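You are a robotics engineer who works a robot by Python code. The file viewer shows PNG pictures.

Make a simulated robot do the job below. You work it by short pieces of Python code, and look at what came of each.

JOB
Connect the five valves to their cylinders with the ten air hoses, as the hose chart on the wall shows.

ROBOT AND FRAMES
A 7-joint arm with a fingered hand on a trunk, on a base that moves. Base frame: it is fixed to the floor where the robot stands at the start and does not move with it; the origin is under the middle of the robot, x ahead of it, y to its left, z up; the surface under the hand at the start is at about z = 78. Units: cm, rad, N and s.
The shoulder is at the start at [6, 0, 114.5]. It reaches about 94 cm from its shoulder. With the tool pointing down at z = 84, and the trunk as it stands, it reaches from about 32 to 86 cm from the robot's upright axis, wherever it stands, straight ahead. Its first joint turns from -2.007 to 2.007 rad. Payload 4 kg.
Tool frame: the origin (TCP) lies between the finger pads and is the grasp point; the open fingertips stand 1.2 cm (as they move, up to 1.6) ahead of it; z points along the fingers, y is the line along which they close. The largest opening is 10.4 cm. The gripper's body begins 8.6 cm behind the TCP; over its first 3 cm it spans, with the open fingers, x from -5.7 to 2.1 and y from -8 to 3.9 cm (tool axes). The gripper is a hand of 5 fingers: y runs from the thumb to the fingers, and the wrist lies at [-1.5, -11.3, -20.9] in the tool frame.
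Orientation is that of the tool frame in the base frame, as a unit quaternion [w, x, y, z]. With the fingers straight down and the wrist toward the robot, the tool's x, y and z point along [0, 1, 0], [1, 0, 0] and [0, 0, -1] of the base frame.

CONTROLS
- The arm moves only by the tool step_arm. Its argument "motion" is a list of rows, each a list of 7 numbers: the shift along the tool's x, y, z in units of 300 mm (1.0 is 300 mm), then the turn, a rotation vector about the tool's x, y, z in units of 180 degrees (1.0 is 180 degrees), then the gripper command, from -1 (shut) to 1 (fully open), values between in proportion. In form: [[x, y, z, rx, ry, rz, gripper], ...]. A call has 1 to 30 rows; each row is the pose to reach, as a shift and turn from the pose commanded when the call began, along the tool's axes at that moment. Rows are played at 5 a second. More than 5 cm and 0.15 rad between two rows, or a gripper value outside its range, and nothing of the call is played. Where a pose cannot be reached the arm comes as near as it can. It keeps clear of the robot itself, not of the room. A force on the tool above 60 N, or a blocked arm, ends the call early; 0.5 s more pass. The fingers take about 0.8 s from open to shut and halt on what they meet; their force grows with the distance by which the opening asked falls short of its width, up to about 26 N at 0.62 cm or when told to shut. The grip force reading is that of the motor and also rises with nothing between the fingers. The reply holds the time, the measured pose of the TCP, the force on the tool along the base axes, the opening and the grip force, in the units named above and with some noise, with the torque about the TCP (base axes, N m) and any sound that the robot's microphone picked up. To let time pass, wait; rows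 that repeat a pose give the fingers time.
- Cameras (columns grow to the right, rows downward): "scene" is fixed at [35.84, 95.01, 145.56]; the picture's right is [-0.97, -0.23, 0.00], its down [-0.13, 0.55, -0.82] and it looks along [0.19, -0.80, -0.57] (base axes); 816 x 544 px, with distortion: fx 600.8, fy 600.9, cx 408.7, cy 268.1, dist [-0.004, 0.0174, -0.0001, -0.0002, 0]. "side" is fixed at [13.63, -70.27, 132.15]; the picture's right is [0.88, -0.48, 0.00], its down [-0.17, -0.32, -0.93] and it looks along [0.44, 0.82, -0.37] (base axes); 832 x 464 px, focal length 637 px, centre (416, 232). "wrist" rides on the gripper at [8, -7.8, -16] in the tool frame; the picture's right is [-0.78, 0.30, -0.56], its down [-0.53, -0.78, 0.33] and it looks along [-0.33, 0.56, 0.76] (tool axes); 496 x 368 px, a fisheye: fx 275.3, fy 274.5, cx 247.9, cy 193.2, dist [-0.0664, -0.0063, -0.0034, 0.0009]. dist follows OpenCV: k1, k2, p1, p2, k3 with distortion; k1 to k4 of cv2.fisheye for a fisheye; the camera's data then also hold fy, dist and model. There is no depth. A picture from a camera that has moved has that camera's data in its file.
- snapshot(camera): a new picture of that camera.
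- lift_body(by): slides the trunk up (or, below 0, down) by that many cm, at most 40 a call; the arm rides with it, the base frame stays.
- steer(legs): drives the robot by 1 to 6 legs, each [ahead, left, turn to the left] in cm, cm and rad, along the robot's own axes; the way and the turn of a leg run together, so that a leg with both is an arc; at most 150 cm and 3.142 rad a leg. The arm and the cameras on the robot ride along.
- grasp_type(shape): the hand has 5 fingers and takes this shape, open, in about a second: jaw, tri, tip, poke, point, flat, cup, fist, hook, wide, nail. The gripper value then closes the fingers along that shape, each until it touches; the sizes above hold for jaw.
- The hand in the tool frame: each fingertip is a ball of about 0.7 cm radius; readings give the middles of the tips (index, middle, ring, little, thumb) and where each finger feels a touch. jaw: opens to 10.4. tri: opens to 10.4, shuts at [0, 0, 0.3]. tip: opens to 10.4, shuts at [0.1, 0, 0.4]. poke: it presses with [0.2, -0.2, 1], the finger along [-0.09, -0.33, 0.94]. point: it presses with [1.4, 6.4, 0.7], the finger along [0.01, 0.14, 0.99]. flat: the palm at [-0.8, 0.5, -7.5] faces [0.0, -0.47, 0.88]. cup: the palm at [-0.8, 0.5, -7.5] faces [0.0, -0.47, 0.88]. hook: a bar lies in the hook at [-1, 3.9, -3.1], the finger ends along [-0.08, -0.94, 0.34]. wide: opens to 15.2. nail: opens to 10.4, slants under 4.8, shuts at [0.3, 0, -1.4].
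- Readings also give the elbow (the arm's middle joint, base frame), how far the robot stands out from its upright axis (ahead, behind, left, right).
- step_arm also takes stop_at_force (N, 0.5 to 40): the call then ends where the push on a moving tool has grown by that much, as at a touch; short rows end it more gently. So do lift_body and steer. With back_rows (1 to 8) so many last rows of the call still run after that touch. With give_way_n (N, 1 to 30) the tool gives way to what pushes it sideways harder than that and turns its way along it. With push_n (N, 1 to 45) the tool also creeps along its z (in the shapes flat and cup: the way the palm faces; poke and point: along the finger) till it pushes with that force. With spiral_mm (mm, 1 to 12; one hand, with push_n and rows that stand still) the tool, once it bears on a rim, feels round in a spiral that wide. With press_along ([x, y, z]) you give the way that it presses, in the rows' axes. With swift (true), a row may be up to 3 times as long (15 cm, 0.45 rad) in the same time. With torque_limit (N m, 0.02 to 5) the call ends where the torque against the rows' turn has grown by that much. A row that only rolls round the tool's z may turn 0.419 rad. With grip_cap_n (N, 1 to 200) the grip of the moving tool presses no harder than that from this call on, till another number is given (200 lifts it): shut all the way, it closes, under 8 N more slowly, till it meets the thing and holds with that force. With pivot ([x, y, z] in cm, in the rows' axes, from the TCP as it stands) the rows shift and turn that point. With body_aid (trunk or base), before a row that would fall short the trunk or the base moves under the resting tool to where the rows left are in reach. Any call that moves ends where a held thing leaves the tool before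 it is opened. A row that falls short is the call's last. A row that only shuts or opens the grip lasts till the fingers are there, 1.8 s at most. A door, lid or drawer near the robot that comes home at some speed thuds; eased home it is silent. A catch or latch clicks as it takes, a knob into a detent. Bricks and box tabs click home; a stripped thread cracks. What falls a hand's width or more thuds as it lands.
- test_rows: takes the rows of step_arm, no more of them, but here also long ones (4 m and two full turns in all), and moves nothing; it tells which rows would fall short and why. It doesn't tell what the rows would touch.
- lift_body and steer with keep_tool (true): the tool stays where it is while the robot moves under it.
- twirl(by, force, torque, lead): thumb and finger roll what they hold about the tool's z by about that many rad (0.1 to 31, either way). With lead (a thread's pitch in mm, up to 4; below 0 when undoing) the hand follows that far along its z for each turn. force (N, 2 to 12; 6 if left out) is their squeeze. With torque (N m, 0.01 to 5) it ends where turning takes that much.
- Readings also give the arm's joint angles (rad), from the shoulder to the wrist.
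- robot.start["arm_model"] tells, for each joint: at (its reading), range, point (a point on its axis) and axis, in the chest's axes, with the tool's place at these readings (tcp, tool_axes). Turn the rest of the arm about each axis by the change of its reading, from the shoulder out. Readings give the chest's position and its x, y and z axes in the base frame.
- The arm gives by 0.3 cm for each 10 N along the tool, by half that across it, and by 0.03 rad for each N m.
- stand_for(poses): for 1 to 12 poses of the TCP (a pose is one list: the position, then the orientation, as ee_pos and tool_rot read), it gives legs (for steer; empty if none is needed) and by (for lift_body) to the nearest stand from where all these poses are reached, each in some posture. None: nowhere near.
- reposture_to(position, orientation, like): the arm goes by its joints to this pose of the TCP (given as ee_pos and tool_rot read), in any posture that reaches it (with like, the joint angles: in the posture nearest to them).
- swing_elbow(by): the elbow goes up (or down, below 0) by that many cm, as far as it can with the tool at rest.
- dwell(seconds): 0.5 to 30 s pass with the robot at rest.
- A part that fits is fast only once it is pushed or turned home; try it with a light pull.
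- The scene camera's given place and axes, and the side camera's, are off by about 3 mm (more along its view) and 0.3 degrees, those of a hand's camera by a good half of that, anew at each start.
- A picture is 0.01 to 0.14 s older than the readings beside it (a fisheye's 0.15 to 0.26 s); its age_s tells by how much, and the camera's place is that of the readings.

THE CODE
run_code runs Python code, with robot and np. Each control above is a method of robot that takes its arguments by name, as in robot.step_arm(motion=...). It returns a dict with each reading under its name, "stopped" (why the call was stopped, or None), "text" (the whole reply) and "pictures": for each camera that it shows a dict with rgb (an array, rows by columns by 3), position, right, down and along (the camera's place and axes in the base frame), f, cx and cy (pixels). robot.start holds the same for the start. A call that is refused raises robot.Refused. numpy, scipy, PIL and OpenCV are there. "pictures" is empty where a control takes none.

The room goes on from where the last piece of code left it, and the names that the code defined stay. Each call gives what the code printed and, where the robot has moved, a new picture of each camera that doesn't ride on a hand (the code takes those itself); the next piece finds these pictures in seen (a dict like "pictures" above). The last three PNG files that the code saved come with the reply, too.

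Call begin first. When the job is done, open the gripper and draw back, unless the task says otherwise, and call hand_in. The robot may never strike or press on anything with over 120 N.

Request:
begin()

```text
The code runs in /workdir/runs/start0.
t: 0.0
ee_pos: [44.58, -12.3, 103.83]
tool_rot: [-0.001, 0.707, 0.707, 0.0]
wrist_force: [-0.1, -0.1, -0.9]
moment: [0.02, -0.03, 0.01]
width: 10.36
gripper_force: 0.0
shape: jaw
fingertips: [[0.59, 5.8, 0.28], [-1.09, 5.86, 0.44], [-2.76, 5.94, 0.0], [-4.27, 5.8, -1.84], [-0.08, -5.89, 0.12]]
joint angles: [1.578, 0.398, 1.267, 2.189, -0.476, 0.244, -0.024]
elbow: [5.7, -13.67, 146.66]
trunk travel left (down, up): [-72.5, 26.5]
robot x, y, heading: [0.25, -0.22, 0.002]
stands out: [52.1, 27.6, 27.6, 27.6]
chest position: [0.08, -0.1, 114.47]
chest axes: [[1.0, 0.0, -0.0007], [0.0, 1.0, 0.0001], [0.0007, -0.0001, 1.0]]
at 0 s; pictures: scene, side
```

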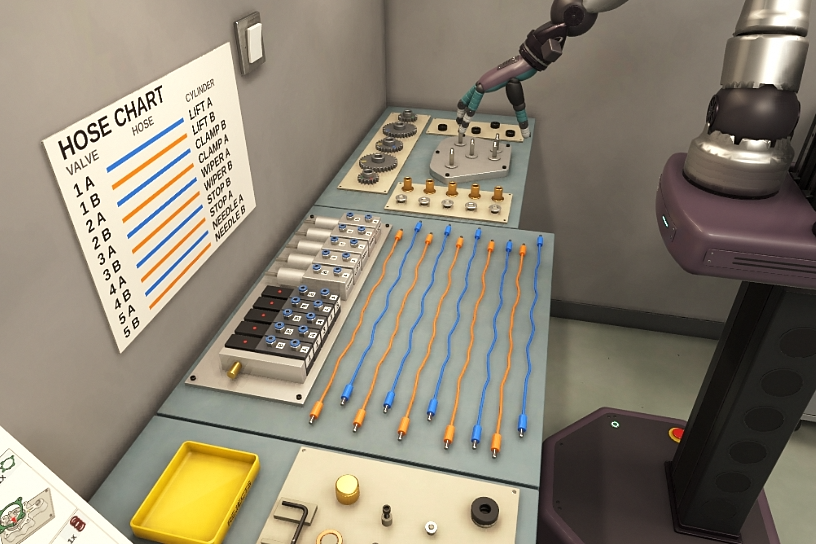

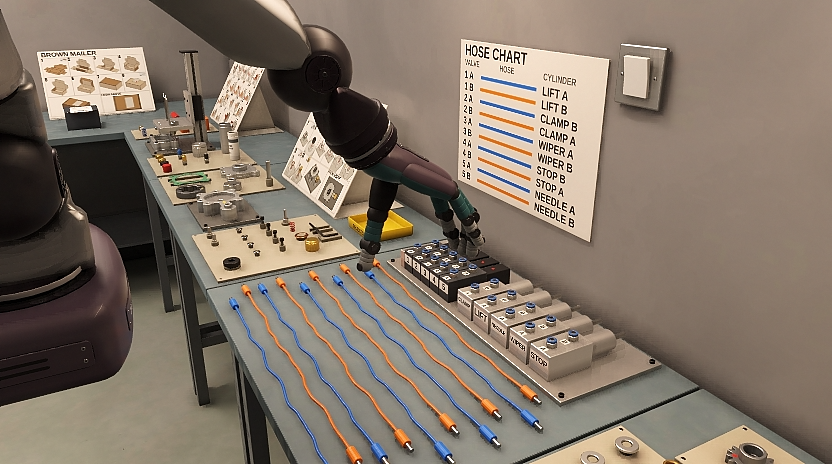

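```python
import cv2, os, time
from PIL import Image
print(os.getcwd())
s=robot.start
for k,v in s.items():
    if k not in('pictures','text'): print(k,v)
for c,p in s['pictures'].items():
    print(c,{k:(v if k!='rgb' else v.shape) for k,v in p.items()})
def save(name,rgb,box=None,scale=1):
    im=Image.fromarray(rgb)
    if box: im=im.crop(box)
    im=im.resize((int(im.width*scale),int(im.height*scale)),Image.LANCZOS)
    im.save(name)
w=robot.snapshot(camera='wrist')
print(w.keys())
p=w['pictures']['wrist'];print({k:(v if k!='rgb' else v.shape) for k,v in p.items()})
save('w.png',p['rgb'],scale=2)
save('a.png',s['pictures']['scene']['rgb'],(170,190,430,430),4)
save('b.png',s['pictures']['side']['rgb'],(380,220,680,420),4)
```

```text
/workdir/runs/start0
stopped None
t 0.0
ee_pos [44.58, -12.3, 103.83]
tool_rot [-0.001, 0.707, 0.707, 0.0]
wrist_force [-0.1, -0.1, -0.9]
moment [0.02, -0.03, 0.01]
width 10.36
gripper_force 0.0
shape jaw
fingertips [[0.59, 5.8, 0.28], [-1.09, 5.86, 0.44], [-2.76, 5.94, 0.0], [-4.27, 5.8, -1.84], [-0.08, -5.89, 0.12]]
joint angles [1.578, 0.398, 1.267, 2.189, -0.476, 0.244, -0.024]
elbow [5.7, -13.67, 146.66]
trunk travel left (down, up) [-72.5, 26.5]
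robot x, y, heading [0.25, -0.22, 0.002]
stands out [52.1, 27.6, 27.6, 27.6]
chest position [0.08, -0.1, 114.47]
chest axes [[1.0, 0.0, -0.0007], [0.0, 1.0, 0.0001], [0.0007, -0.0001, 1.0]]
arm_model {'at': [1.57865, 0.39828, 1.26693, 2.18917, -0.47717, 0.24487, -0.02461], 'range': [[-1.95477, 1.95477], [-0.31416, 2.70526], [-2.56563, 2.56563], [0.03491, 2.6529], [-2.86234, 2.86234], [-2.00713, 2.00713], [-3.00197, 3.00197]], 'point': [[5.93, 0.01, -9.98], [5.92, 0.01, 0.02], [5.89, -4.06, 9.69], [5.8, -13.57, 32.28], [14.51, -13.63, 25.24], [33.02, -13.78, 10.28], [37.24, -13.78, 4.69]], 'axis': [[0.0007, -0.0001, -1.0], [1.0, -0.0079, 0.0007], [-0.0037, -0.3878, 0.9217], [0.3059, 0.8771, 0.3703], [0.7779, -0.006, -0.6284], [0.0196, 0.9997, 0.0147], [0.6024, -0.0001, -0.7982]], 'slides': [False, False, False, False, False, False, False], 'tcp': [44.38, -12.28, -10.63], 'tool_axes': [[0.0, 1.0, -0.0001], [1.0, 0.0, 0.0007], [0.0007, -0.0001, -1.0]]}
scene {'position': array([ 35.84,  95.01, 145.56]), 'right': array([-0.9741, -0.2263,  0.    ]), 'down': array([-0.1279,  0.5506, -0.8249]), 'along': array([ 0.1867, -0.8035, -0.5652]), 'f': 600.8, 'cx': 408.7, 'cy': 268.1, 'fy': 600.9, 'dist': array([-0.004 ,  0.0174, -0.0001, -0.0002,  0.    ]), 'model': 'radial', 'age_s': 0.078, 'rgb': (544, 816, 3)}
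wrist {'position': array([ 36.75,  -4.24, 119.74]), 'right': array([ 0.2946, -0.7764,  0.5571]), 'down': array([-0.7773, -0.5338, -0.3329]), 'along': array([ 0.5558, -0.335 , -0.7608]), 'f': 275.3, 'cx': 247.9, 'cy': 193.2, 'fy': 274.5, 'dist': array([-0.0664, -0.0063, -0.0034,  0.0009]), 'model': 'fisheye', 'age_s': 0.204, 'rgb': (368, 496, 3)}
side {'position': array([ 13.63, -70.27, 132.15]), 'right': array([ 0.8797, -0.4755,  0.    ]), 'down': array([-0.1739, -0.3218, -0.9307]), 'along': array([ 0.4425,  0.8188, -0.3657]), 'f': 637.4, 'cx': 416.0, 'cy': 232.0, 'age_s': 0.099, 'rgb': (464, 832, 3)}
dict_keys(['stopped', 'text', 'taken', 'pictures'])
{'position': array([ 36.75,  -4.24, 119.74]), 'right': array([ 0.2946, -0.7764,  0.5571]), 'down': array([-0.7773, -0.5338, -0.3329]), 'along': array([ 0.5558, -0.335 , -0.7608]), 'f': 275.3, 'cx': 247.9, 'cy': 193.2, 'fy': 274.5, 'dist': array([-0.0664, -0.0063, -0.0034,  0.0009]), 'model': 'fisheye', 'age_s': 0.204, 'rgb': (368, 496, 3)}
at 0 s; pictures: w.png, a.png, b.png
```

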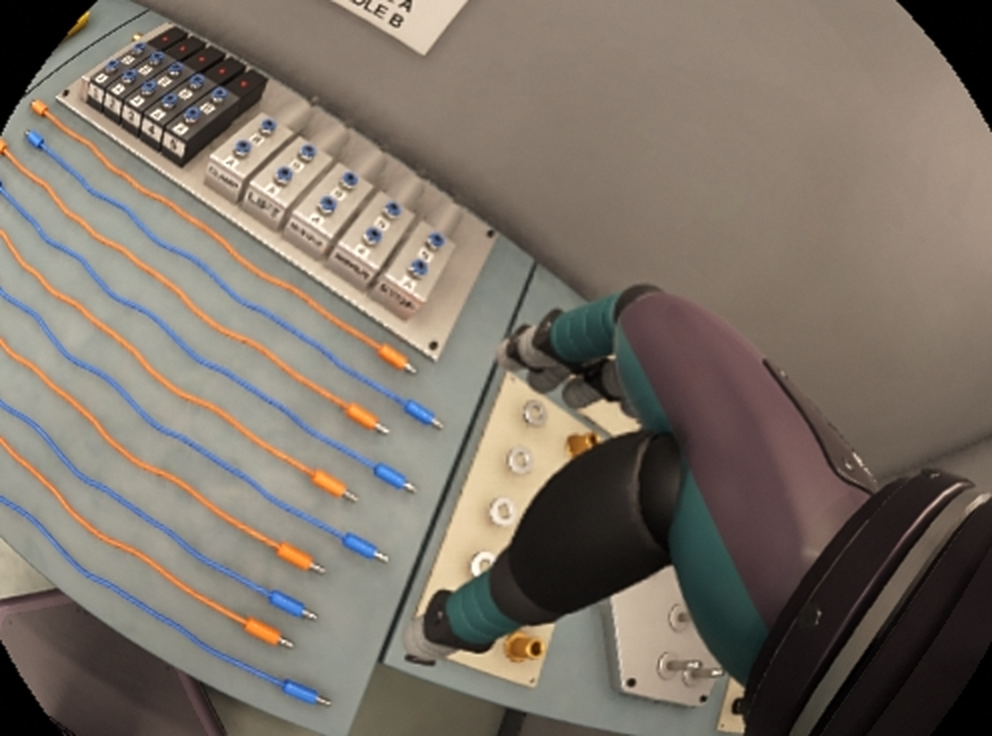

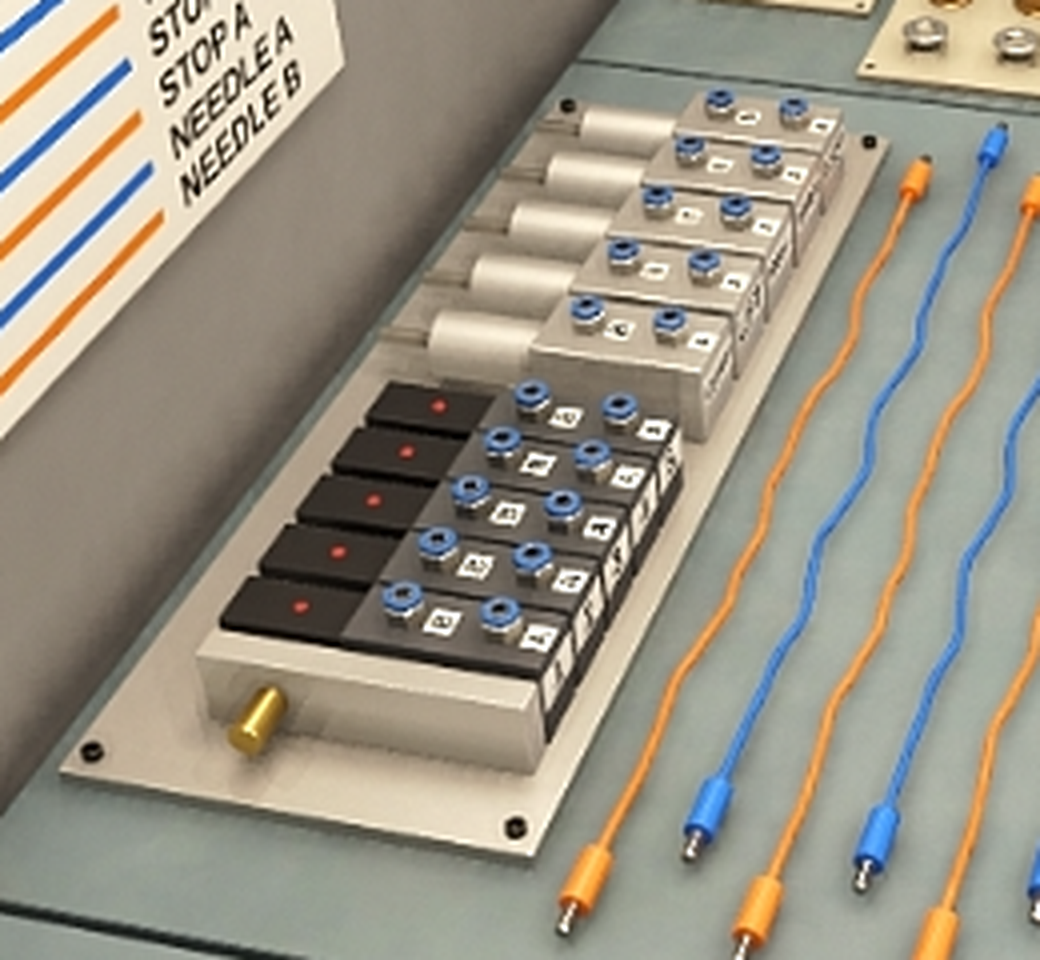

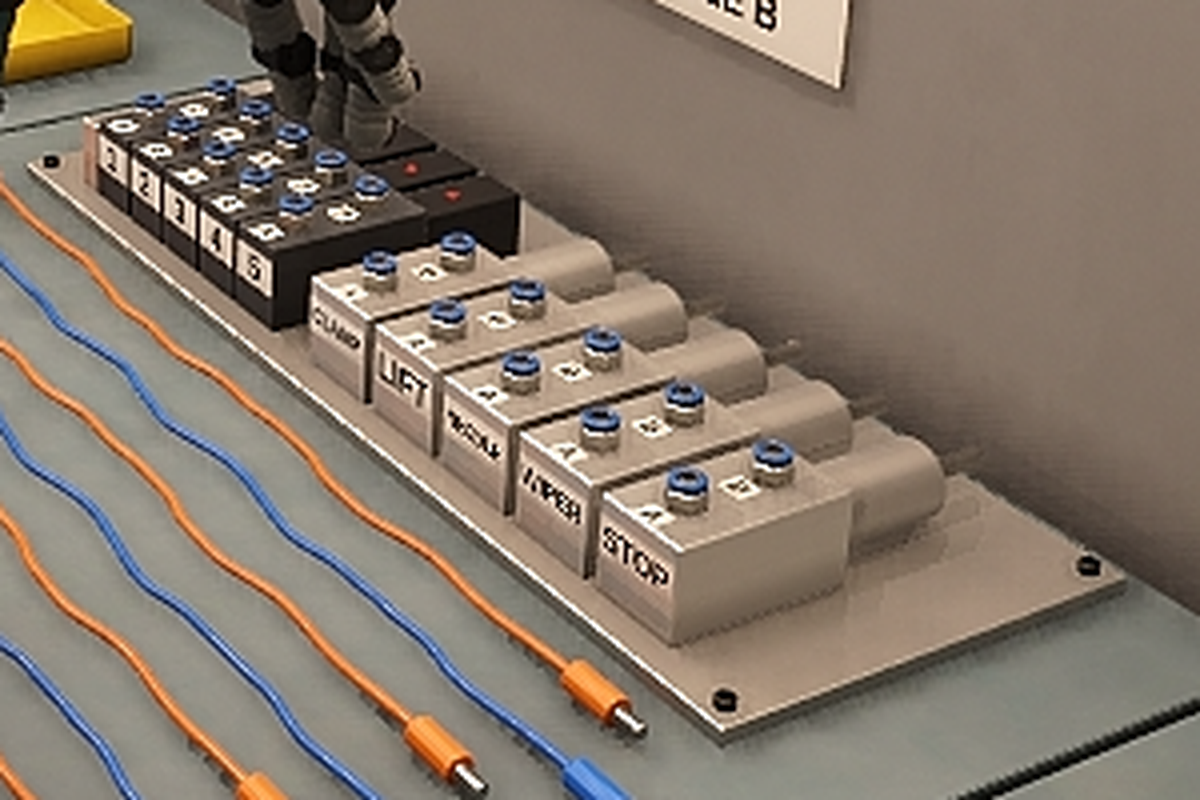

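```python
save('a.png',s['pictures']['scene']['rgb'],(30,30,280,360),3)
save('b.png',s['pictures']['side']['rgb'],(450,30,620,250),4.5)
print([m for m in dir(robot) if not m.startswith('_')])
```

```text
['Refused', 'start']
at 0 s; pictures: a.png, b.png
```

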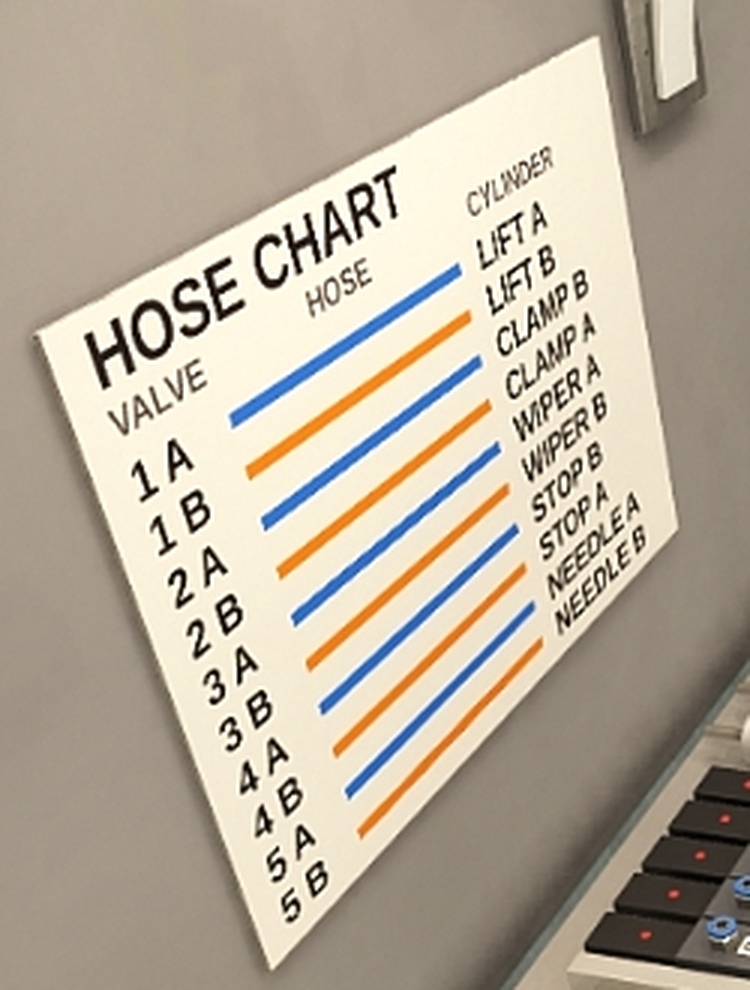

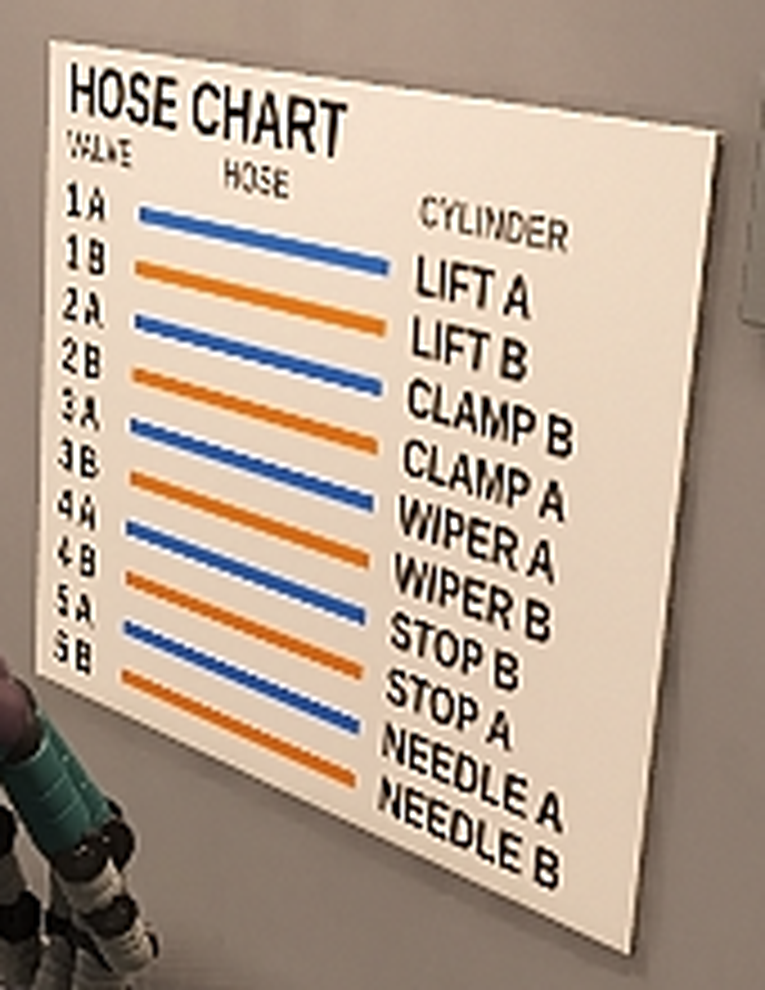

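```python
lib = r'''
import numpy as np, cv2
from PIL import Image, ImageDraw
from scipy.spatial.transform import Rotation as Rot
np.set_printoptions(precision=3,suppress=True,linewidth=160)
def camR(p): return np.array([p['right'],p['down'],p['along']]).T
def camK(p): return np.array([[p['f'],0,p['cx']],[0,p.get('fy',p['f']),p['cy']],[0,0,1.]])
def ray(p,uv):
    K=camK(p); a=np.array([[uv]],float)
    m=p.get('model')
    if m=='fisheye': n=cv2.fisheye.undistortPoints(a,K,np.array(p['dist'],float))[0,0]
    elif m=='radial': n=cv2.undistortPoints(a,K,np.array(p['dist'],float))[0,0]
    else: n=np.array([(uv[0]-K[0,2])/K[0,0],(uv[1]-K[1,2])/K[1,1]])
    d=camR(p)@np.array([n[0],n[1],1.]); return np.array(p['position'],float),d/np.linalg.norm(d)
def proj(p,X):
    X=np.atleast_2d(np.array(X,float)); c=(X-p['position'])@camR(p); K=camK(p); m=p.get('model')
    if m=='fisheye':
        r=np.hypot(c[:,0],c[:,1]); th=np.arctan2(r,c[:,2]); k=p['dist']
        td=th*(1+k[0]*th**2+k[1]*th**4+k[2]*th**6+k[3]*th**8); n=c[:,:2]*(td/np.maximum(r,1e-9))[:,None]
    else:
        n=c[:,:2]/c[:,2:]
        if m=='radial':
            k=p['dist']; r2=(n**2).sum(1); x,y=n[:,0],n[:,1]; f=1+k[0]*r2+k[1]*r2**2+k[4]*r2**3
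            n=np.stack([x*f+2*k[2]*x*y+k[3]*(r2+2*x*x),y*f+k[2]*(r2+2*y*y)+2*k[3]*x*y],1)
    uv=n*[K[0,0],K[1,1]]+[K[0,2],K[1,2]]
    return uv if len(uv)>1 else uv[0]
def onz(p,uv,z):
    o,d=ray(p,uv); return o+d*(z-o[2])/d[2]
def tri(obs):
    A=np.zeros((3,3));b=np.zeros(3);rs=[ray(p,uv) for p,uv in obs]
    for o,d in rs:
        M=np.eye(3)-np.outer(d,d);A+=M;b+=M@o
    X=np.linalg.solve(A,b)
    return X,[round(float(np.linalg.norm(np.cross(X-o,d))),2) for o,d in rs]
def save(name,rgb,box=None,scale=1):
    im=Image.fromarray(rgb)
    if box: im=im.crop(box)
    im=im.resize((int(im.width*scale),int(im.height*scale)),Image.LANCZOS)
    im.save(name)
def q2R(q): return Rot.from_quat([q[1],q[2],q[3],q[0]]).as_matrix()
def R2q(R):
    q=Rot.from_matrix(R).as_quat(); return [float(q[3]),float(q[0]),float(q[1]),float(q[2])]
'''
open('lib.py','w').write(lib); exec(lib)
P0=s['pictures']
def A(u,v): return (170+u/4-0.5,190+v/4-0.5)
def B(u,v): return (380+u/4-0.5,220+v/4-0.5)
sc={'1A':(499,610),'1B':(401,596),'2A':(532,555),'2B':(437,541),'3A':(562,503),'3B':(469,489),'4A':(592,454),'4B':(501,440),'5A':(620,407),'5B':(531,394),
'CA':(669,319),'CB':(585,308),'LA':(703,262),'LB':(622,250),'NA':(735,208),'NB':(657,198),'WA':(765,156),'WB':(689,147),'SA':(793,108),'SB':(719,99)}
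sd={'1A':(149,100),'1B':(221,86),'2A':(183,123),'2B':(255,108),'3A':(219,149),'3B':(292,133),'4A':(256,175),'4B':(330,159),'5A':(296,203),'5B':(371,185),
'CA':(380,262),'CB':(457,243),'LA':(447,311),'LB':(526,290),'NA':(521,363),'NB':(602,340),'WA':(600,419),'WB':(684,393),'SA':(686,482),'SB':(773,452)}
port0={}
for k in sc:
    X,e=tri([(P0['scene'],A(*sc[k])),(P0['side'],B(*sd[k]))]); port0[k]=X; print(k,X,e,proj(P0['wrist'],X)*2)
for n,a,b in [('screw',(869,142),(724,700)),('screw',(567,105),(1088,566)),('screw',(515,827),(51,161)),('tip',(926,160),(643,730)),('sleeve',(915,180),(595,690))]:
    print(n,tri([(P0['scene'],A(*a)),(P0['side'],B(*b))]))
for uv in [(310,422),(314,413),(319,403),(342,404),(355,432),(387,412),(400,440),(429,420),(447,450),(475,449),(494,459),(521,436),(401,229),(420,222),(431,233),(450,224),(462,236),(478,226),(492,240),(509,240),(523,243),(541,233)]:
    print(uv,onz(P0['scene'],uv,78.6))
```

```text
1A [68.661 31.227 84.161] [0.01, 0.01] [110.882  63.918]
1B [72.72  31.235 84.093] [0.01, 0.01] [137.755  46.619]
2A [68.661 27.863 84.172] [0.02, 0.02] [128.203  74.198]
2B [72.676 27.874 84.144] [0.03, 0.03] [155.164  56.317]
3A [68.7   24.464 84.117] [0.02, 0.02] [147.589  86.106]
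3B [72.721 24.473 84.114] [0.01, 0.01] [174.772  67.48 ]
4A [68.682 21.081 84.106] [0.05, 0.05] [168.303  99.22 ]
4B [72.704 21.062 84.096] [0.01, 0.01] [195.63   80.093]
5A [68.699 17.644 84.077] [0.07, 0.07] [191.387 113.87 ]
5B [72.724 17.667 84.096] [0.05, 0.05] [218.25   93.622]
CA [68.759 10.876 84.087] [0.04, 0.04] [242.383 146.115]
CB [72.754 10.893 84.069] [0.02, 0.02] [267.723 124.637]
LA [68.775  5.914 84.001] [0.04, 0.04] [283.235 173.799]
LB [72.757  5.885 84.041] [0.01, 0.01] [307.481 150.786]
NA [68.806  0.901 83.958] [0.07, 0.07] [327.26  203.648]
NB [72.785  0.898 83.972] [0.07, 0.07] [349.123 179.171]
WA [68.8   -4.122 83.976] [0.06, 0.06] [373.006 235.064]
WB [72.814 -4.11  83.997] [0.09, 0.09] [392.526 208.686]
SA [68.794 -9.164 83.934] [0.03, 0.03] [419.093 267.859]
SB [72.835 -9.148 84.002] [0.08, 0.08] [436.292 239.568]
screw (array([ 66.303, -14.82 ,  78.986]), [0.01, 0.01])
screw (array([ 83.829, -14.863,  79.035]), [0.0, 0.0])
screw (array([66.192, 37.208, 79.075]), [0.01, 0.01])
tip (array([ 63.056, -14.424,  78.566]), [0.09, 0.09])
sleeve (array([ 62.996, -11.935,  78.711]), [0.01, 0.01])
(310, 422) [62.914 41.093 78.6  ]
(314, 413) [62.952 39.366 78.6  ]
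(319, 403) [62.915 37.361 78.6  ]
(342, 404) [59.524 36.776 78.6  ]
(355, 432) [56.08 41.37 78.6 ]
(387, 412) [52.628 36.771 78.6  ]
(400, 440) [49.562 41.302 78.6  ]
(429, 420) [46.348 36.864 78.6  ]
(447, 450) [42.892 41.507 78.6  ]
(475, 449) [39.184 40.474 78.6  ]
(494, 459) [36.462 41.542 78.6  ]
(521, 436) [33.213 36.79  78.6  ]
(401, 229) [ 63.003 -14.481  78.6  ]
(420, 222) [ 59.612 -18.388  78.6  ]
(431, 233) [ 56.305 -14.307  78.6  ]
(450, 224) [ 52.972 -19.027  78.6  ]
(462, 236) [ 49.602 -14.591  78.6  ]
(478, 226) [ 46.831 -19.561  78.6  ]
(492, 240) [ 43.164 -14.419  78.6  ]
(509, 240) [ 39.658 -15.234  78.6  ]
(523, 243) [ 36.683 -14.697  78.6  ]
(541, 233) [ 33.199 -19.677  78.6  ]
at 0 s; pictures: none, as the robot has not moved
```

```python
lib2 = r'''
class St: pass
S=St(); S.r=robot.start; S.g=1.0; S.log=[]
S.p=np.array(S.r['ee_pos'],float); S.R=q2R(S.r['tool_rot'])
def upd(r,sync=False):
    S.r=r
    if sync: S.p=np.array(r['ee_pos'],float); S.R=q2R(r['tool_rot'])
    return r
def pos(): return np.array(S.r['ee_pos'],float)
def rot(): return q2R(S.r['tool_rot'])
def brief(r=None):
    r=r or S.r
    return 't%.1f p%s F%s M%s w%.2f gf%.1f %s'%(r['t'],r['ee_pos'],r['wrist_force'],r['moment'],r['width'],r['gripper_force'],('STOP '+str(r['stopped'])) if r['stopped'] else '')
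def row(p,R,g,p0=None,R0=None):
    p0=S.p if p0 is None else p0; R0=S.R if R0 is None else R0
    return [float(x) for x in list(R0.T@(np.array(p)-p0)/30)+list(Rot.from_matrix(R0.T@R).as_rotvec()/np.pi)+[g]]
def interp(p0,R0,p1,R1,dl=2.5,da=0.1):
    rv=Rot.from_matrix(R0.T@R1).as_rotvec()
    n=max(1,int(np.ceil(max(np.linalg.norm(p1-p0)/dl,np.linalg.norm(rv)/da))))
    return [(p0+(p1-p0)*i/n,R0@Rot.from_rotvec(rv*i/n).as_matrix()) for i in range(1,n+1)]
def snap(c='wrist'): return robot.snapshot(camera=c)['pictures'][c]
def grip(g,n=1,**kw):
    S.g=g
    return upd(robot.step_arm(motion=[[0,0,0,0,0,0,g]]*n,**kw))
'''
open('lib2.py','w').write(lib2); exec(lib2)
ims=[]
for sh in ['tip','tri','nail']:
    r=upd(robot.grasp_type(shape=sh)); print(sh,r['width'],r['fingertips'])
    for g in [-0.3,-0.6,-0.8]:
        r=grip(g,2); print(g,r['width'],r['fingertips'])
    print(r['text']) if sh=='tip' else None
    a=snap('wrist')['rgb'];b=snap('side')['rgb'];c=snap('scene')['rgb']
    im=np.hstack([cv2.resize(a[100:368,150:450],(560,500),interpolation=cv2.INTER_CUBIC),cv2.resize(b[100:290,320:510],(500,500),interpolation=cv2.INTER_CUBIC),cv2.resize(c[20:160,430:570],(500,500),interpolation=cv2.INTER_CUBIC)])
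    save(sh+'.png',im)
    grip(1)
```

```text
tip 10.32 [[0.11, 5.79, 0.23], [-0.94, -0.42, -4.18], [-2.49, -0.81, -5.15], [-3.6, -0.99, -5.55], [-0.08, -5.89, 0.12]]
-0.3 3.44 [[0.18, 2.47, 0.42], [-0.9, -0.32, -4.72], [-2.47, -0.64, -5.53], [-3.56, -0.92, -6.22], [0.06, -2.42, 0.34]]
-0.6 1.94 [[0.04, 1.55, 0.35], [-0.9, -0.32, -4.72], [-2.47, -0.64, -5.53], [-3.57, -0.79, -6.22], [-0.01, -1.68, 0.36]]
-0.8 0.84 [[-0.01, 1.22, 0.43], [-0.9, -0.32, -4.72], [-2.51, -0.62, -5.65], [-3.57, -0.79, -6.22], [0.02, -1.42, 0.33]]
t: 5.5
ee_pos: [44.55, -12.33, 103.79]
tool_rot: [-0.001, 0.707, 0.707, 0.0]
wrist_force: [-1.1, 0.1, -0.9]
mean force: [0.15, -0.18, -0.07]
moment: [-0.02, -0.03, -0.02]
width: 0.84
gripper_force: 0.0
shape: tip
fingertips: [[-0.01, 1.22, 0.43], [-0.9, -0.32, -4.72], [-2.51, -0.62, -5.65], [-3.57, -0.79, -6.22], [0.02, -1.42, 0.33]]
joint angles: [1.578, 0.4, 1.265, 2.19, -0.478, 0.244, -0.024]
elbow: [5.98, -13.59, 146.83]
joints allow a turn about the tool's z of: [0.175, -3.491]
trunk travel left (down, up): [-72.5, 26.5]
robot x, y, heading: [0.25, -0.22, 0.002]
stands out: [48.7, 27.6, 27.6, 27.6]
chest position: [0.08, -0.1, 114.47]
chest axes: [[1.0, 0.0, -0.0007], [0.0, 1.0, 0.0001], [0.0007, -0.0001, 1.0]]
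tri 9.28 [[0.9, 5.8, 0.28], [-0.76, 5.63, 0.44], [-2.56, -0.71, -5.48], [-3.71, -0.79, -6.21], [0.11, -5.99, 0.04]]
-0.3 3.36 [[0.77, 2.43, 0.34], [-0.92, 2.49, 0.36], [-2.56, -0.71, -5.48], [-3.71, -0.79, -6.21], [-0.02, -2.56, 0.31]]
-0.6 2.03 [[0.82, 1.81, 0.41], [-0.91, 1.87, 0.37], [-2.56, -0.71, -5.48], [-3.64, -0.79, -6.18], [0.05, -1.8, 0.35]]
-0.8 0.87 [[0.83, 1.16, 0.4], [-0.86, 1.23, 0.42], [-2.56, -0.71, -5.48], [-3.64, -0.79, -6.18], [-0.01, -1.18, 0.39]]
nail 9.63 [[-0.03, 5.81, 0.14], [-0.95, -0.25, -4.54], [-2.56, -0.71, -5.48], [-3.59, -0.77, -6.04], [-0.06, -5.93, 0.17]]
-0.3 3.59 [[0.14, 2.52, -1.26], [-0.9, -0.34, -4.79], [-2.56, -0.71, -5.48], [-3.59, -0.8, -6.2], [0.04, -2.5, -1.58]]
-0.6 1.86 [[0.31, 1.58, -1.44], [-0.9, -0.34, -4.79], [-2.56, -0.71, -5.6], [-3.7, -0.79, -6.29], [0.27, -1.66, -1.57]]
-0.8 1.03 [[0.32, 1.27, -1.37], [-0.89, -0.42, -4.71], [-2.49, -0.79, -5.45], [-3.64, -0.79, -6.21], [0.18, -1.37, -1.48]]
at 24 s; pictures: scene, side, tip.png, tri.png, nail.png
```

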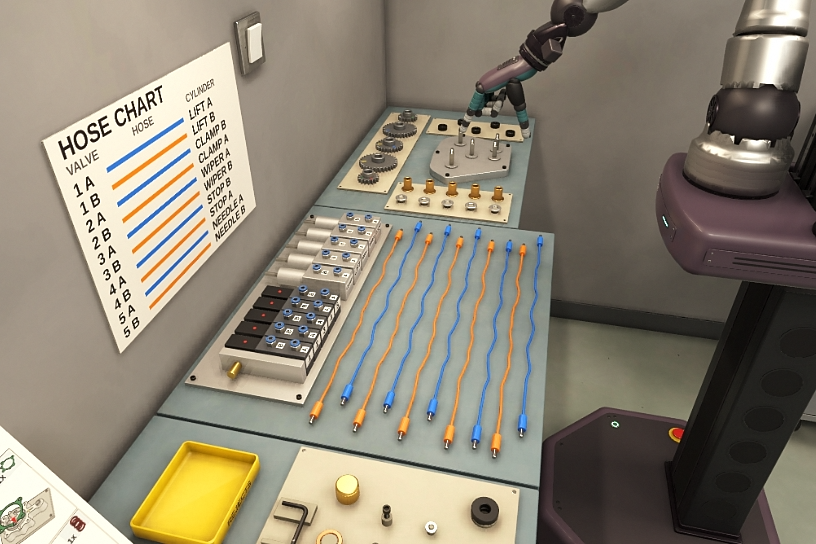

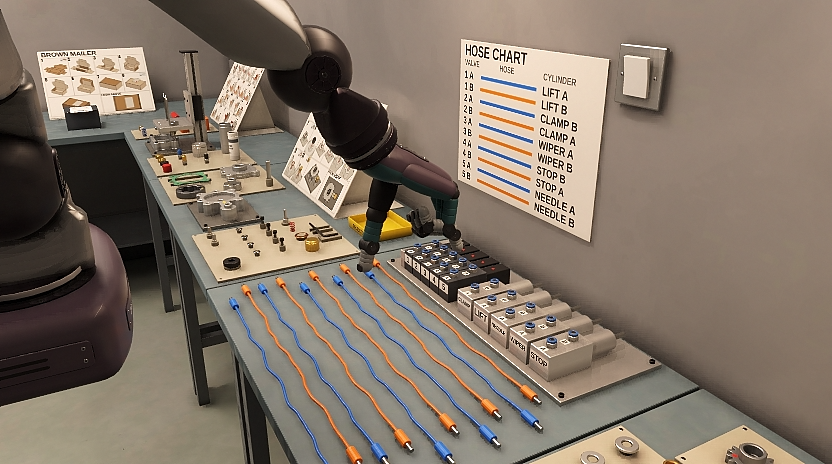

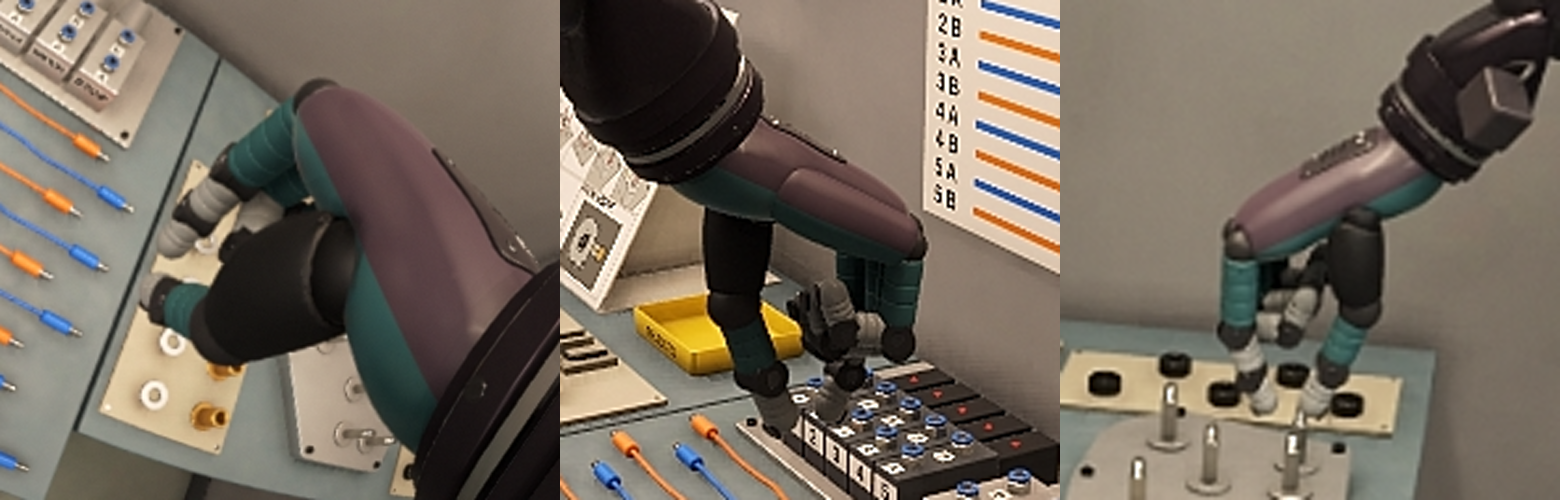

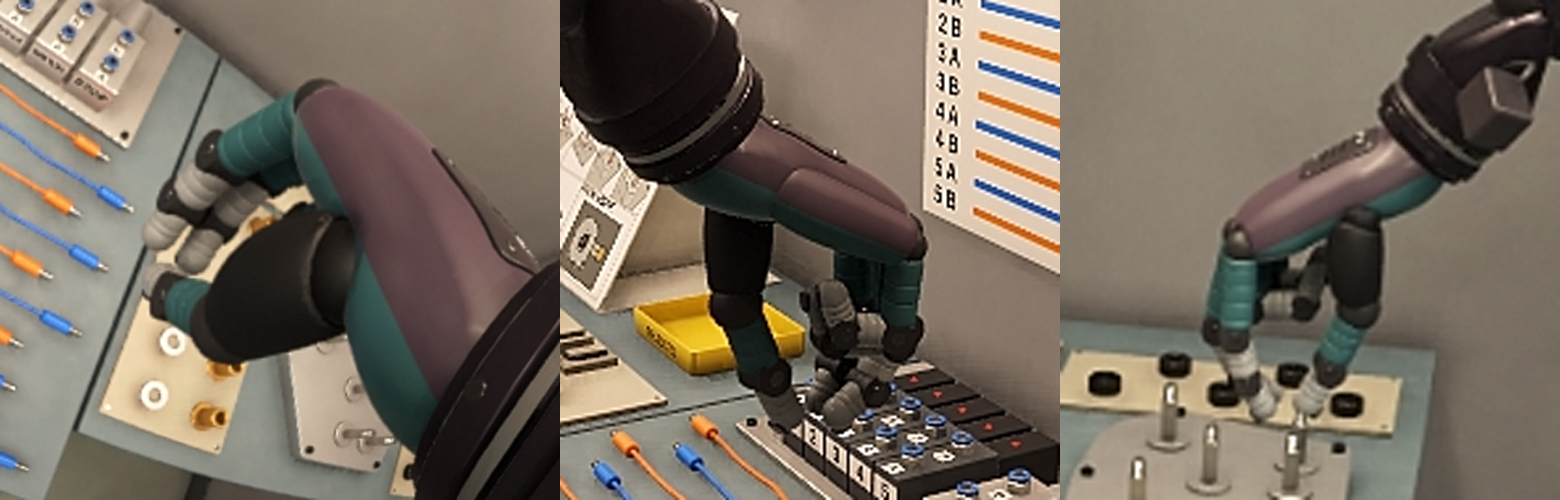

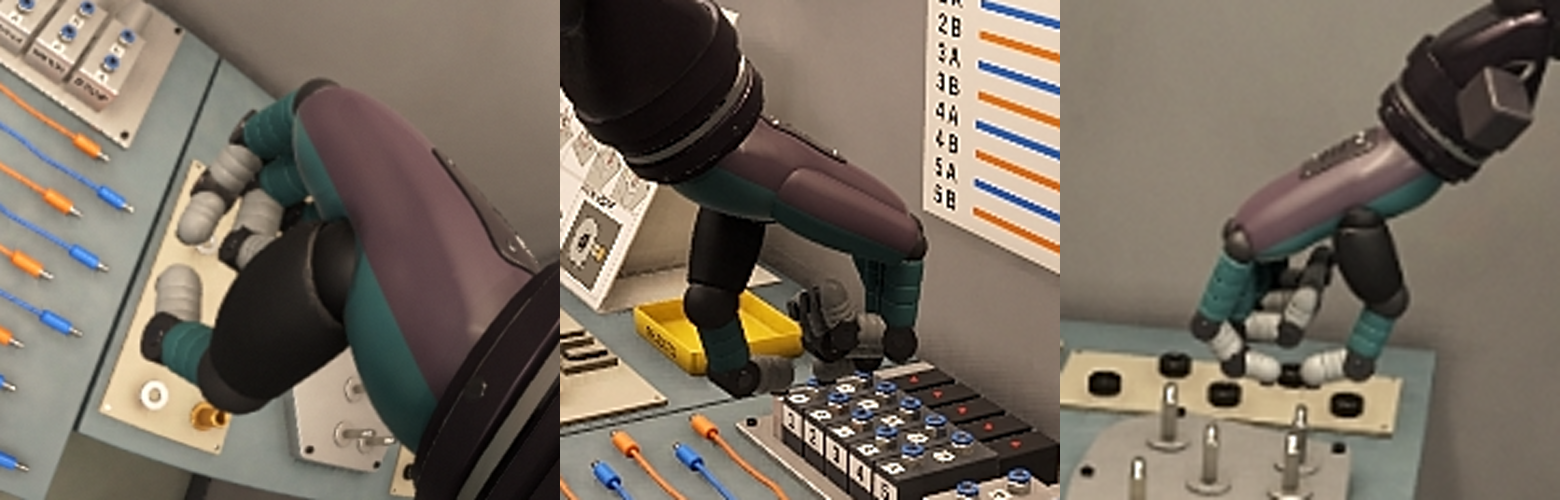

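```python
lib3=r'''
from scipy.optimize import least_squares
AM=robot.start['arm_model']
Q0=np.array(AM['at']);QR=np.array(AM['range']);JP=np.array(AM['point']);JA=np.array(AM['axis']);JA/=np.linalg.norm(JA,axis=1)[:,None]
T0=np.array(AM['tcp']);TR0=np.array(AM['tool_axes']).T
def fk(q,chest=None,CR=None):
    chest=np.array(S.r['chest position']) if chest is None else np.array(chest)
    R=np.array(S.r['chest axes']).T if CR is None else CR; t=chest.copy(); pts=[]
    for i in range(7):
        pts.append(R@JP[i]+t)
        Ri=Rot.from_rotvec(JA[i]*(q[i]-Q0[i])).as_matrix()
        t=t+R@(JP[i]-Ri@JP[i]); R=R@Ri
    return R@T0+t,R@TR0,np.array(pts)
def ik(p,R,q0,chest=None,w=0.02,m=0.05):
    def f(q):
        a,b,_=fk(q,chest)
        return np.r_[a-p,30*Rot.from_matrix(R.T@b).as_rotvec(),w*(q-q0)]
    r=least_squares(f,np.clip(q0,QR[:,0]+m+1e-3,QR[:,1]-m-1e-3),bounds=(QR[:,0]+m,QR[:,1]-m),max_nfev=60)
    return r.x,np.linalg.norm(r.fun[:6])
UP=np.array([0,0,1.])
def Rpick(az,a):
    d=np.array([np.cos(az),np.sin(az),0]); x=np.cos(a)*d+np.sin(a)*UP; z=np.sin(a)*d-np.cos(a)*UP
    return np.array([x,np.cross(z,x),z]).T
def Rins(az,a):
    h=np.array([np.cos(az),np.sin(az),0]); z=np.cos(a)*h-np.sin(a)*UP; x=-np.cos(a)*UP-np.sin(a)*h
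    return np.array([x,np.cross(z,x),z]).T
D=np.pi/180
'''
open('lib3.py','w').write(lib3); exec(lib3)
upd(robot.grasp_type(shape='tip'))
rng=np.random.default_rng(0)
t0=time.time()
def sols(p,R,chest,n=12):
    out=[]
    for i in range(n):
        q,e=ik(np.array(p,float),R,rng.uniform(QR[:,0],QR[:,1])*0.8,chest)
        if e<0.1: out.append(q)
    return out
for nm,p,R in [('pick+',(63,38.5,79),Rpick(90*D,22*D)),('pick-',(63,-12,79),Rpick(-90*D,22*D)),('insV',(72.7,25,85.5),Rins(0,22*D)),('insC',(72.7,0,85.5),Rins(0,22*D))]:
    print(nm)
    for q in sols(p,R,[0,0,114.5],8): 
        pts=fk(q,[0,0,114.5])[2]; print('  ',q.round(2),'elb',pts[3].round(0),'wr',pts[5].round(0))
print(time.time()-t0)
```

```text
pick+
   [-0.59  1.24 -0.04  1.25  0.57 -0.1   0.13] elb [ 33.  19. 126.] wr [52. 29. 98.]
   [-0.6   1.25 -0.05  1.25 -2.62  0.1  -2.95] elb [ 33.  19. 126.] wr [52. 29. 98.]
   [-0.6   1.25 -0.05  1.25 -2.62  0.1  -2.95] elb [ 33.  19. 126.] wr [52. 29. 98.]
   [-0.28  1.31  0.48  1.25 -2.06  0.35  2.32] elb [ 38.   9. 123.] wr [52. 29. 98.]
   [-0.07  1.49  0.91  1.25 -2.17  0.59  2.01] elb [ 41.   2. 117.] wr [52. 29. 98.]
   [-0.14  1.42  0.76  1.25  1.03 -0.51 -1.03] elb [ 40.   5. 120.] wr [52. 29. 98.]
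   [-0.44  1.26  0.22  1.25  1.03 -0.21 -0.54] elb [ 36.  14. 125.] wr [52. 29. 98.]
   [-0.2   1.36  0.63  1.25  1.06 -0.43 -0.94] elb [ 39.   7. 122.] wr [52. 29. 98.]
pick-
insV
   [ 0.47  2.21  1.74  1.4   0.45 -0.38  2.3 ] elb [ 31. -13.  94.] wr [54. 14. 95.]
   [-0.57  1.31 -0.42  1.4  -0.4  -0.95 -0.75] elb [ 34.  18. 124.] wr [54. 14. 95.]
   [-0.9   1.6  -1.    1.4  -0.13 -1.07 -0.25] elb [ 28.  27. 113.] wr [54. 14. 95.]
   [-0.21  1.25  0.1   1.4  -0.56 -0.79 -1.15] elb [ 38.   7. 125.] wr [54. 14. 95.]
   [ 0.39  1.69  1.12  1.4  -0.42 -0.37 -2.39] elb [ 38. -13. 110.] wr [54. 14. 95.]
   [-0.29  1.25 -0.02  1.4  -0.53 -0.83 -1.06] elb [ 38.  10. 126.] wr [54. 14. 95.]
   [0.42 1.75 1.2  1.4  2.81 0.34 0.56] elb [ 37. -14. 108.] wr [54. 14. 95.]
   [ 0.49  2.1   1.61  1.4   0.31 -0.34  2.58] elb [ 33. -14.  97.] wr [54. 14. 95.]
insC
   [0.95 1.76 1.21 1.42 0.34 0.16 2.84] elb [ 26. -28. 108.] wr [ 54. -11.  95.]
   [ 0.98  1.85  1.31  1.42 -0.33  0.16 -2.87] elb [ 25. -28. 105.] wr [ 54. -11.  95.]
   [ 0.48  1.29  0.36  1.42 -1.32 -0.78 -0.99] elb [ 36. -15. 124.] wr [ 54. -11.  95.]
   [ 0.92  1.69  1.12  1.42 -2.35 -0.2  -0.67] elb [ 27. -28. 110.] wr [ 54. -11.  95.]
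   [ 0.78  2.53  2.3   1.42  1.29 -0.82  0.96] elb [ 20. -14.  86.] wr [ 54. -11.  95.]
   [ 0.95  1.77  1.21  1.42 -2.81 -0.16 -0.29] elb [ 26. -28. 108.] wr [ 54. -11.  95.]
   [-0.29  1.46 -0.79  1.42 -0.57 -1.43 -0.49] elb [ 39.  10. 118.] wr [ 54. -11.  95.]
   [ 0.65  1.37  0.61  1.42 -1.5  -0.6  -1.04] elb [ 33. -21. 122.] wr [ 54. -11.  95.]
3.775754928588867
at 24 s; pictures: scene, side
```

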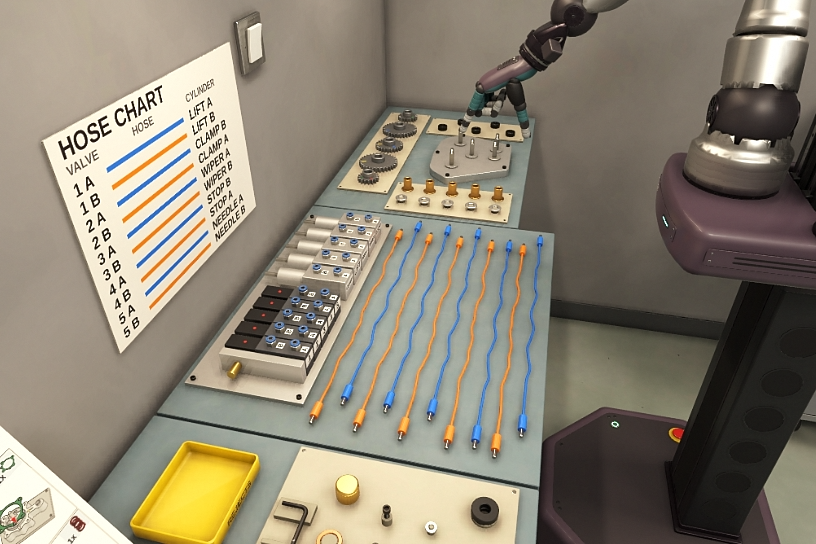

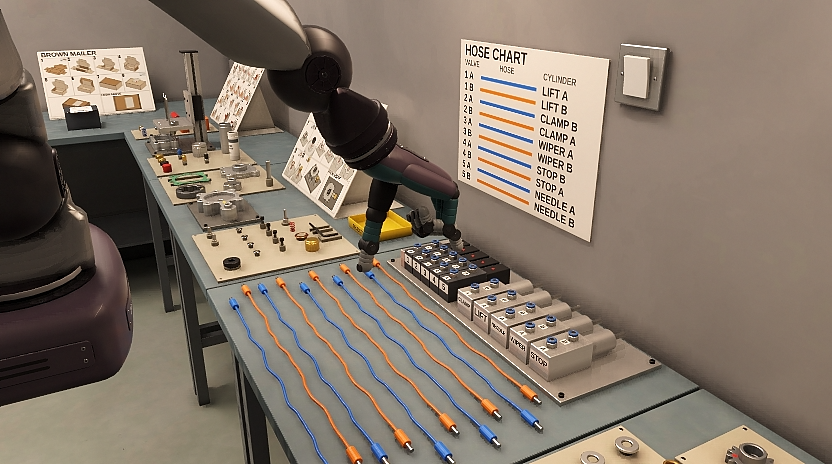

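```python
t0=time.time()
for cz in [114.5,130]:
  for x0 in [63,53,43,34]:
    line=[]
    for az in [-135,-110,-90,-70,-45,0]:
        ss=[]
        for q0 in [[0,1,0,1.3,0,1,0],[0,1,0,1.3,0,-1,0],[0.5,1,0.5,1.3,1.5,-1.5,2],[-0.5,1,-0.5,1.3,-1.5,-1.5,-2],[0,1,0,1.3,0,1.5,2.5],[0,1,0,1.3,0,1.5,-2.5]]:
            q,e=ik(np.array([x0,-14,79.]),Rpick(az*D,22*D),np.array(q0,float),[0,0,cz])
            if e<0.1: ss.append(q)
        line.append('%d:%s'%(az,'%.2f'%min(abs(q[5]) for q in ss) if ss else ' -- '))
    print(cz,x0,line)
print(time.time()-t0)
```

```text
114.5 63 ['-135: -- ', '-110: -- ', '-90: -- ', '-70:1.52', '-45:1.08', '0:0.24']
114.5 53 ['-135:1.70', '-110:1.60', '-90:1.45', '-70:1.17', '-45:0.82', '0:0.02']
114.5 43 ['-135:1.38', '-110:1.29', '-90:1.16', '-70:0.91', '-45:0.57', '0:0.27']
114.5 34 ['-135:1.15', '-110:1.06', '-90:0.92', '-70:0.68', '-45:0.34', '0:0.52']
130 63 ['-135: -- ', '-110: -- ', '-90: -- ', '-70: -- ', '-45:1.12', '0:0.22']
130 53 ['-135: -- ', '-110:1.68', '-90:1.44', '-70:1.15', '-45:0.76', '0:0.04']
130 43 ['-135:1.31', '-110:1.22', '-90:1.09', '-70:0.84', '-45:0.49', '0:0.26']
130 34 ['-135:1.04', '-110:0.94', '-90:0.85', '-70:0.60', '-45:0.27', '0:0.46']
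32.28079652786255
at 24 s; pictures: none, as the robot has not moved
```

```python
lib4=r'''
def test(path,g=None):
    g=S.g if g is None else g
    r=robot.test_rows(motion=[row(p,R,g) for p,R in path]); return r
def follow(poses,g=None,**kw):
    g=S.g if g is None else g; S.g=g
    for i in range(0,len(poses),30):
        ch=poses[i:i+30]
        r=robot.step_arm(motion=[row(p,R,g) for p,R in ch],**kw); S.r=r
        S.p,S.R=np.array(ch[-1][0],float),ch[-1][1]
        ep=np.linalg.norm(pos()-S.p); er=np.linalg.norm(Rot.from_matrix(S.R.T@rot()).as_rotvec())
        if r['stopped'] or ep>0.8 or er>0.06:
            print('!! follow ended: ep %.2f er %.3f'%(ep,er),brief()); upd(r,True); return False
    return True
def path(*wps,dl=2.5,da=0.1):
    out=[];p0,R0=S.p,S.R
    for p,R in wps:
        p=np.array(p0 if p is None else p,float); R=R0 if R is None else R
        out+=interp(p0,R0,p,R,dl,da); p0,R0=p,R
    return out
def goto(p=None,R=None,g=None,dl=2.5,da=0.1,**kw):
    return follow(path((p,R),dl=dl,da=da),g,**kw)
def wsnap():
    p=dict(snap('wrist')); p['tp']=pos(); p['tR']=rot(); return p
'''
open('lib4.py','w').write(lib4); exec(lib4)
upd(S.r,True)
r=test([(np.array([58,10,104.]),Rpick(90*D,0)),(np.array([66,20,100.]),Rins(0,45*D)),(np.array([66,20,96.]),Rins(0,22*D))])
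print(r)
```

```text
{'stopped': None, 'text': 'every row is in reach\nfingertips at the last pose, as now bent (base frame): [[66.1, 25.8, 95.9], [61.9, 19.6, 98.6], [61.7, 19.3, 100.4], [61.5, 19.2, 101.7], [66.1, 14.1, 95.9]]', 'every row is in reach': '', 'fingertips at the last pose, as now bent (base frame)': [[66.1, 25.8, 95.9], [61.9, 19.6, 98.6], [61.7, 19.3, 100.4], [61.5, 19.2, 101.7], [66.1, 14.1, 95.9]], 'pictures': {}}
at 24 s; pictures: scene, side
```

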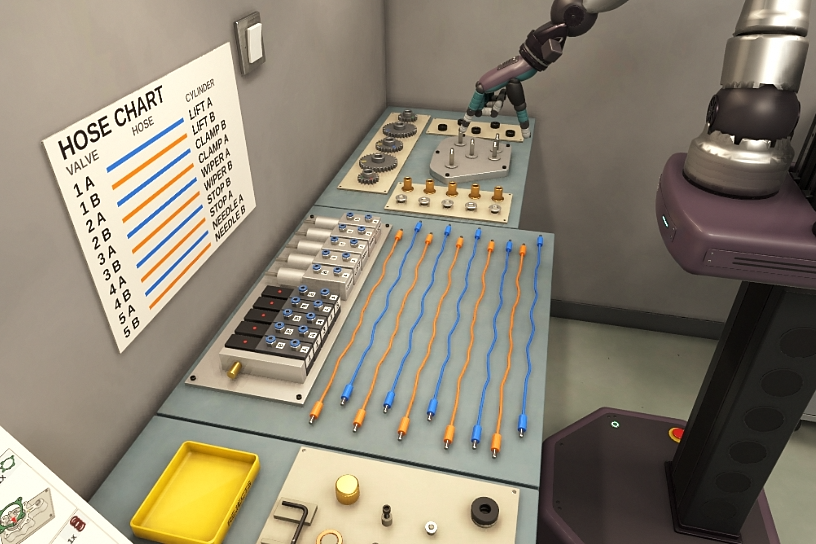

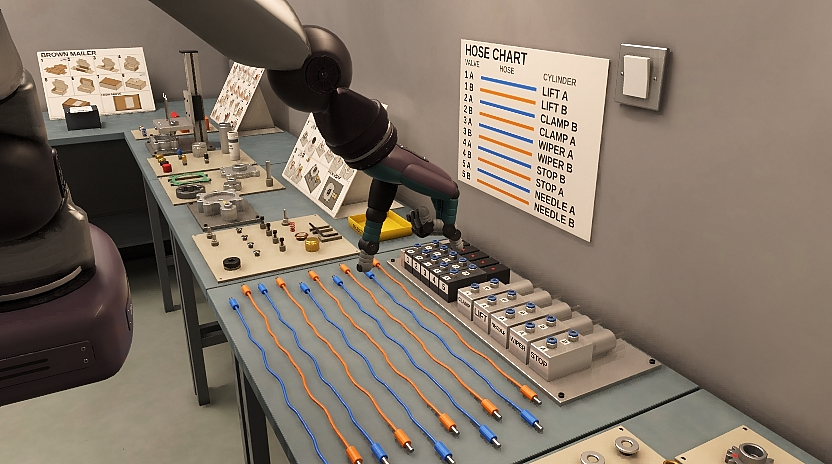

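```python
V=[]
grip(-0.6)
ok=goto([62,0,97],Rpick(90*D,0)); print(brief(),S.r['joint angles']); robot.dwell(seconds=0.5); V.append(wsnap())
ok=ok and goto([66,15,93],Rpick(90*D,10*D)); print(brief(),S.r['joint angles']); upd(robot.dwell(seconds=0.5)); V.append(wsnap())
ok=ok and goto([72,28,93],Rins(0,45*D)); print(brief(),S.r['joint angles']); upd(robot.dwell(seconds=0.5)); V.append(wsnap())
for i,v in enumerate(V): save('v%d.png'%i,v['rgb'],scale=2.5)
```

```text
t29.4 p[61.91, 0.06, 97.38] F[0.0, 0.0, 0.9] M[-0.04, -0.02, 0.01] w1.94 gf0.0  [0.23, 0.616, 0.253, 1.759, -0.67, 0.168, 0.559]
t31.8 p[65.94, 14.95, 93.07] F[0.4, 0.6, 0.0] M[0.04, -0.02, 0.0] w1.94 gf0.1  [-0.106, 0.806, 0.134, 1.573, -0.56, 0.119, 0.756]
t36.3 p[71.86, 28.12, 93.01] F[-0.6, 0.0, -0.5] M[-0.02, 0.04, 0.0] w1.94 gf0.0  [-0.452, 1.011, -0.229, 1.344, -1.243, -0.539, 0.052]
at 37 s; pictures: scene, side, v0.png, v1.png, v2.png
```

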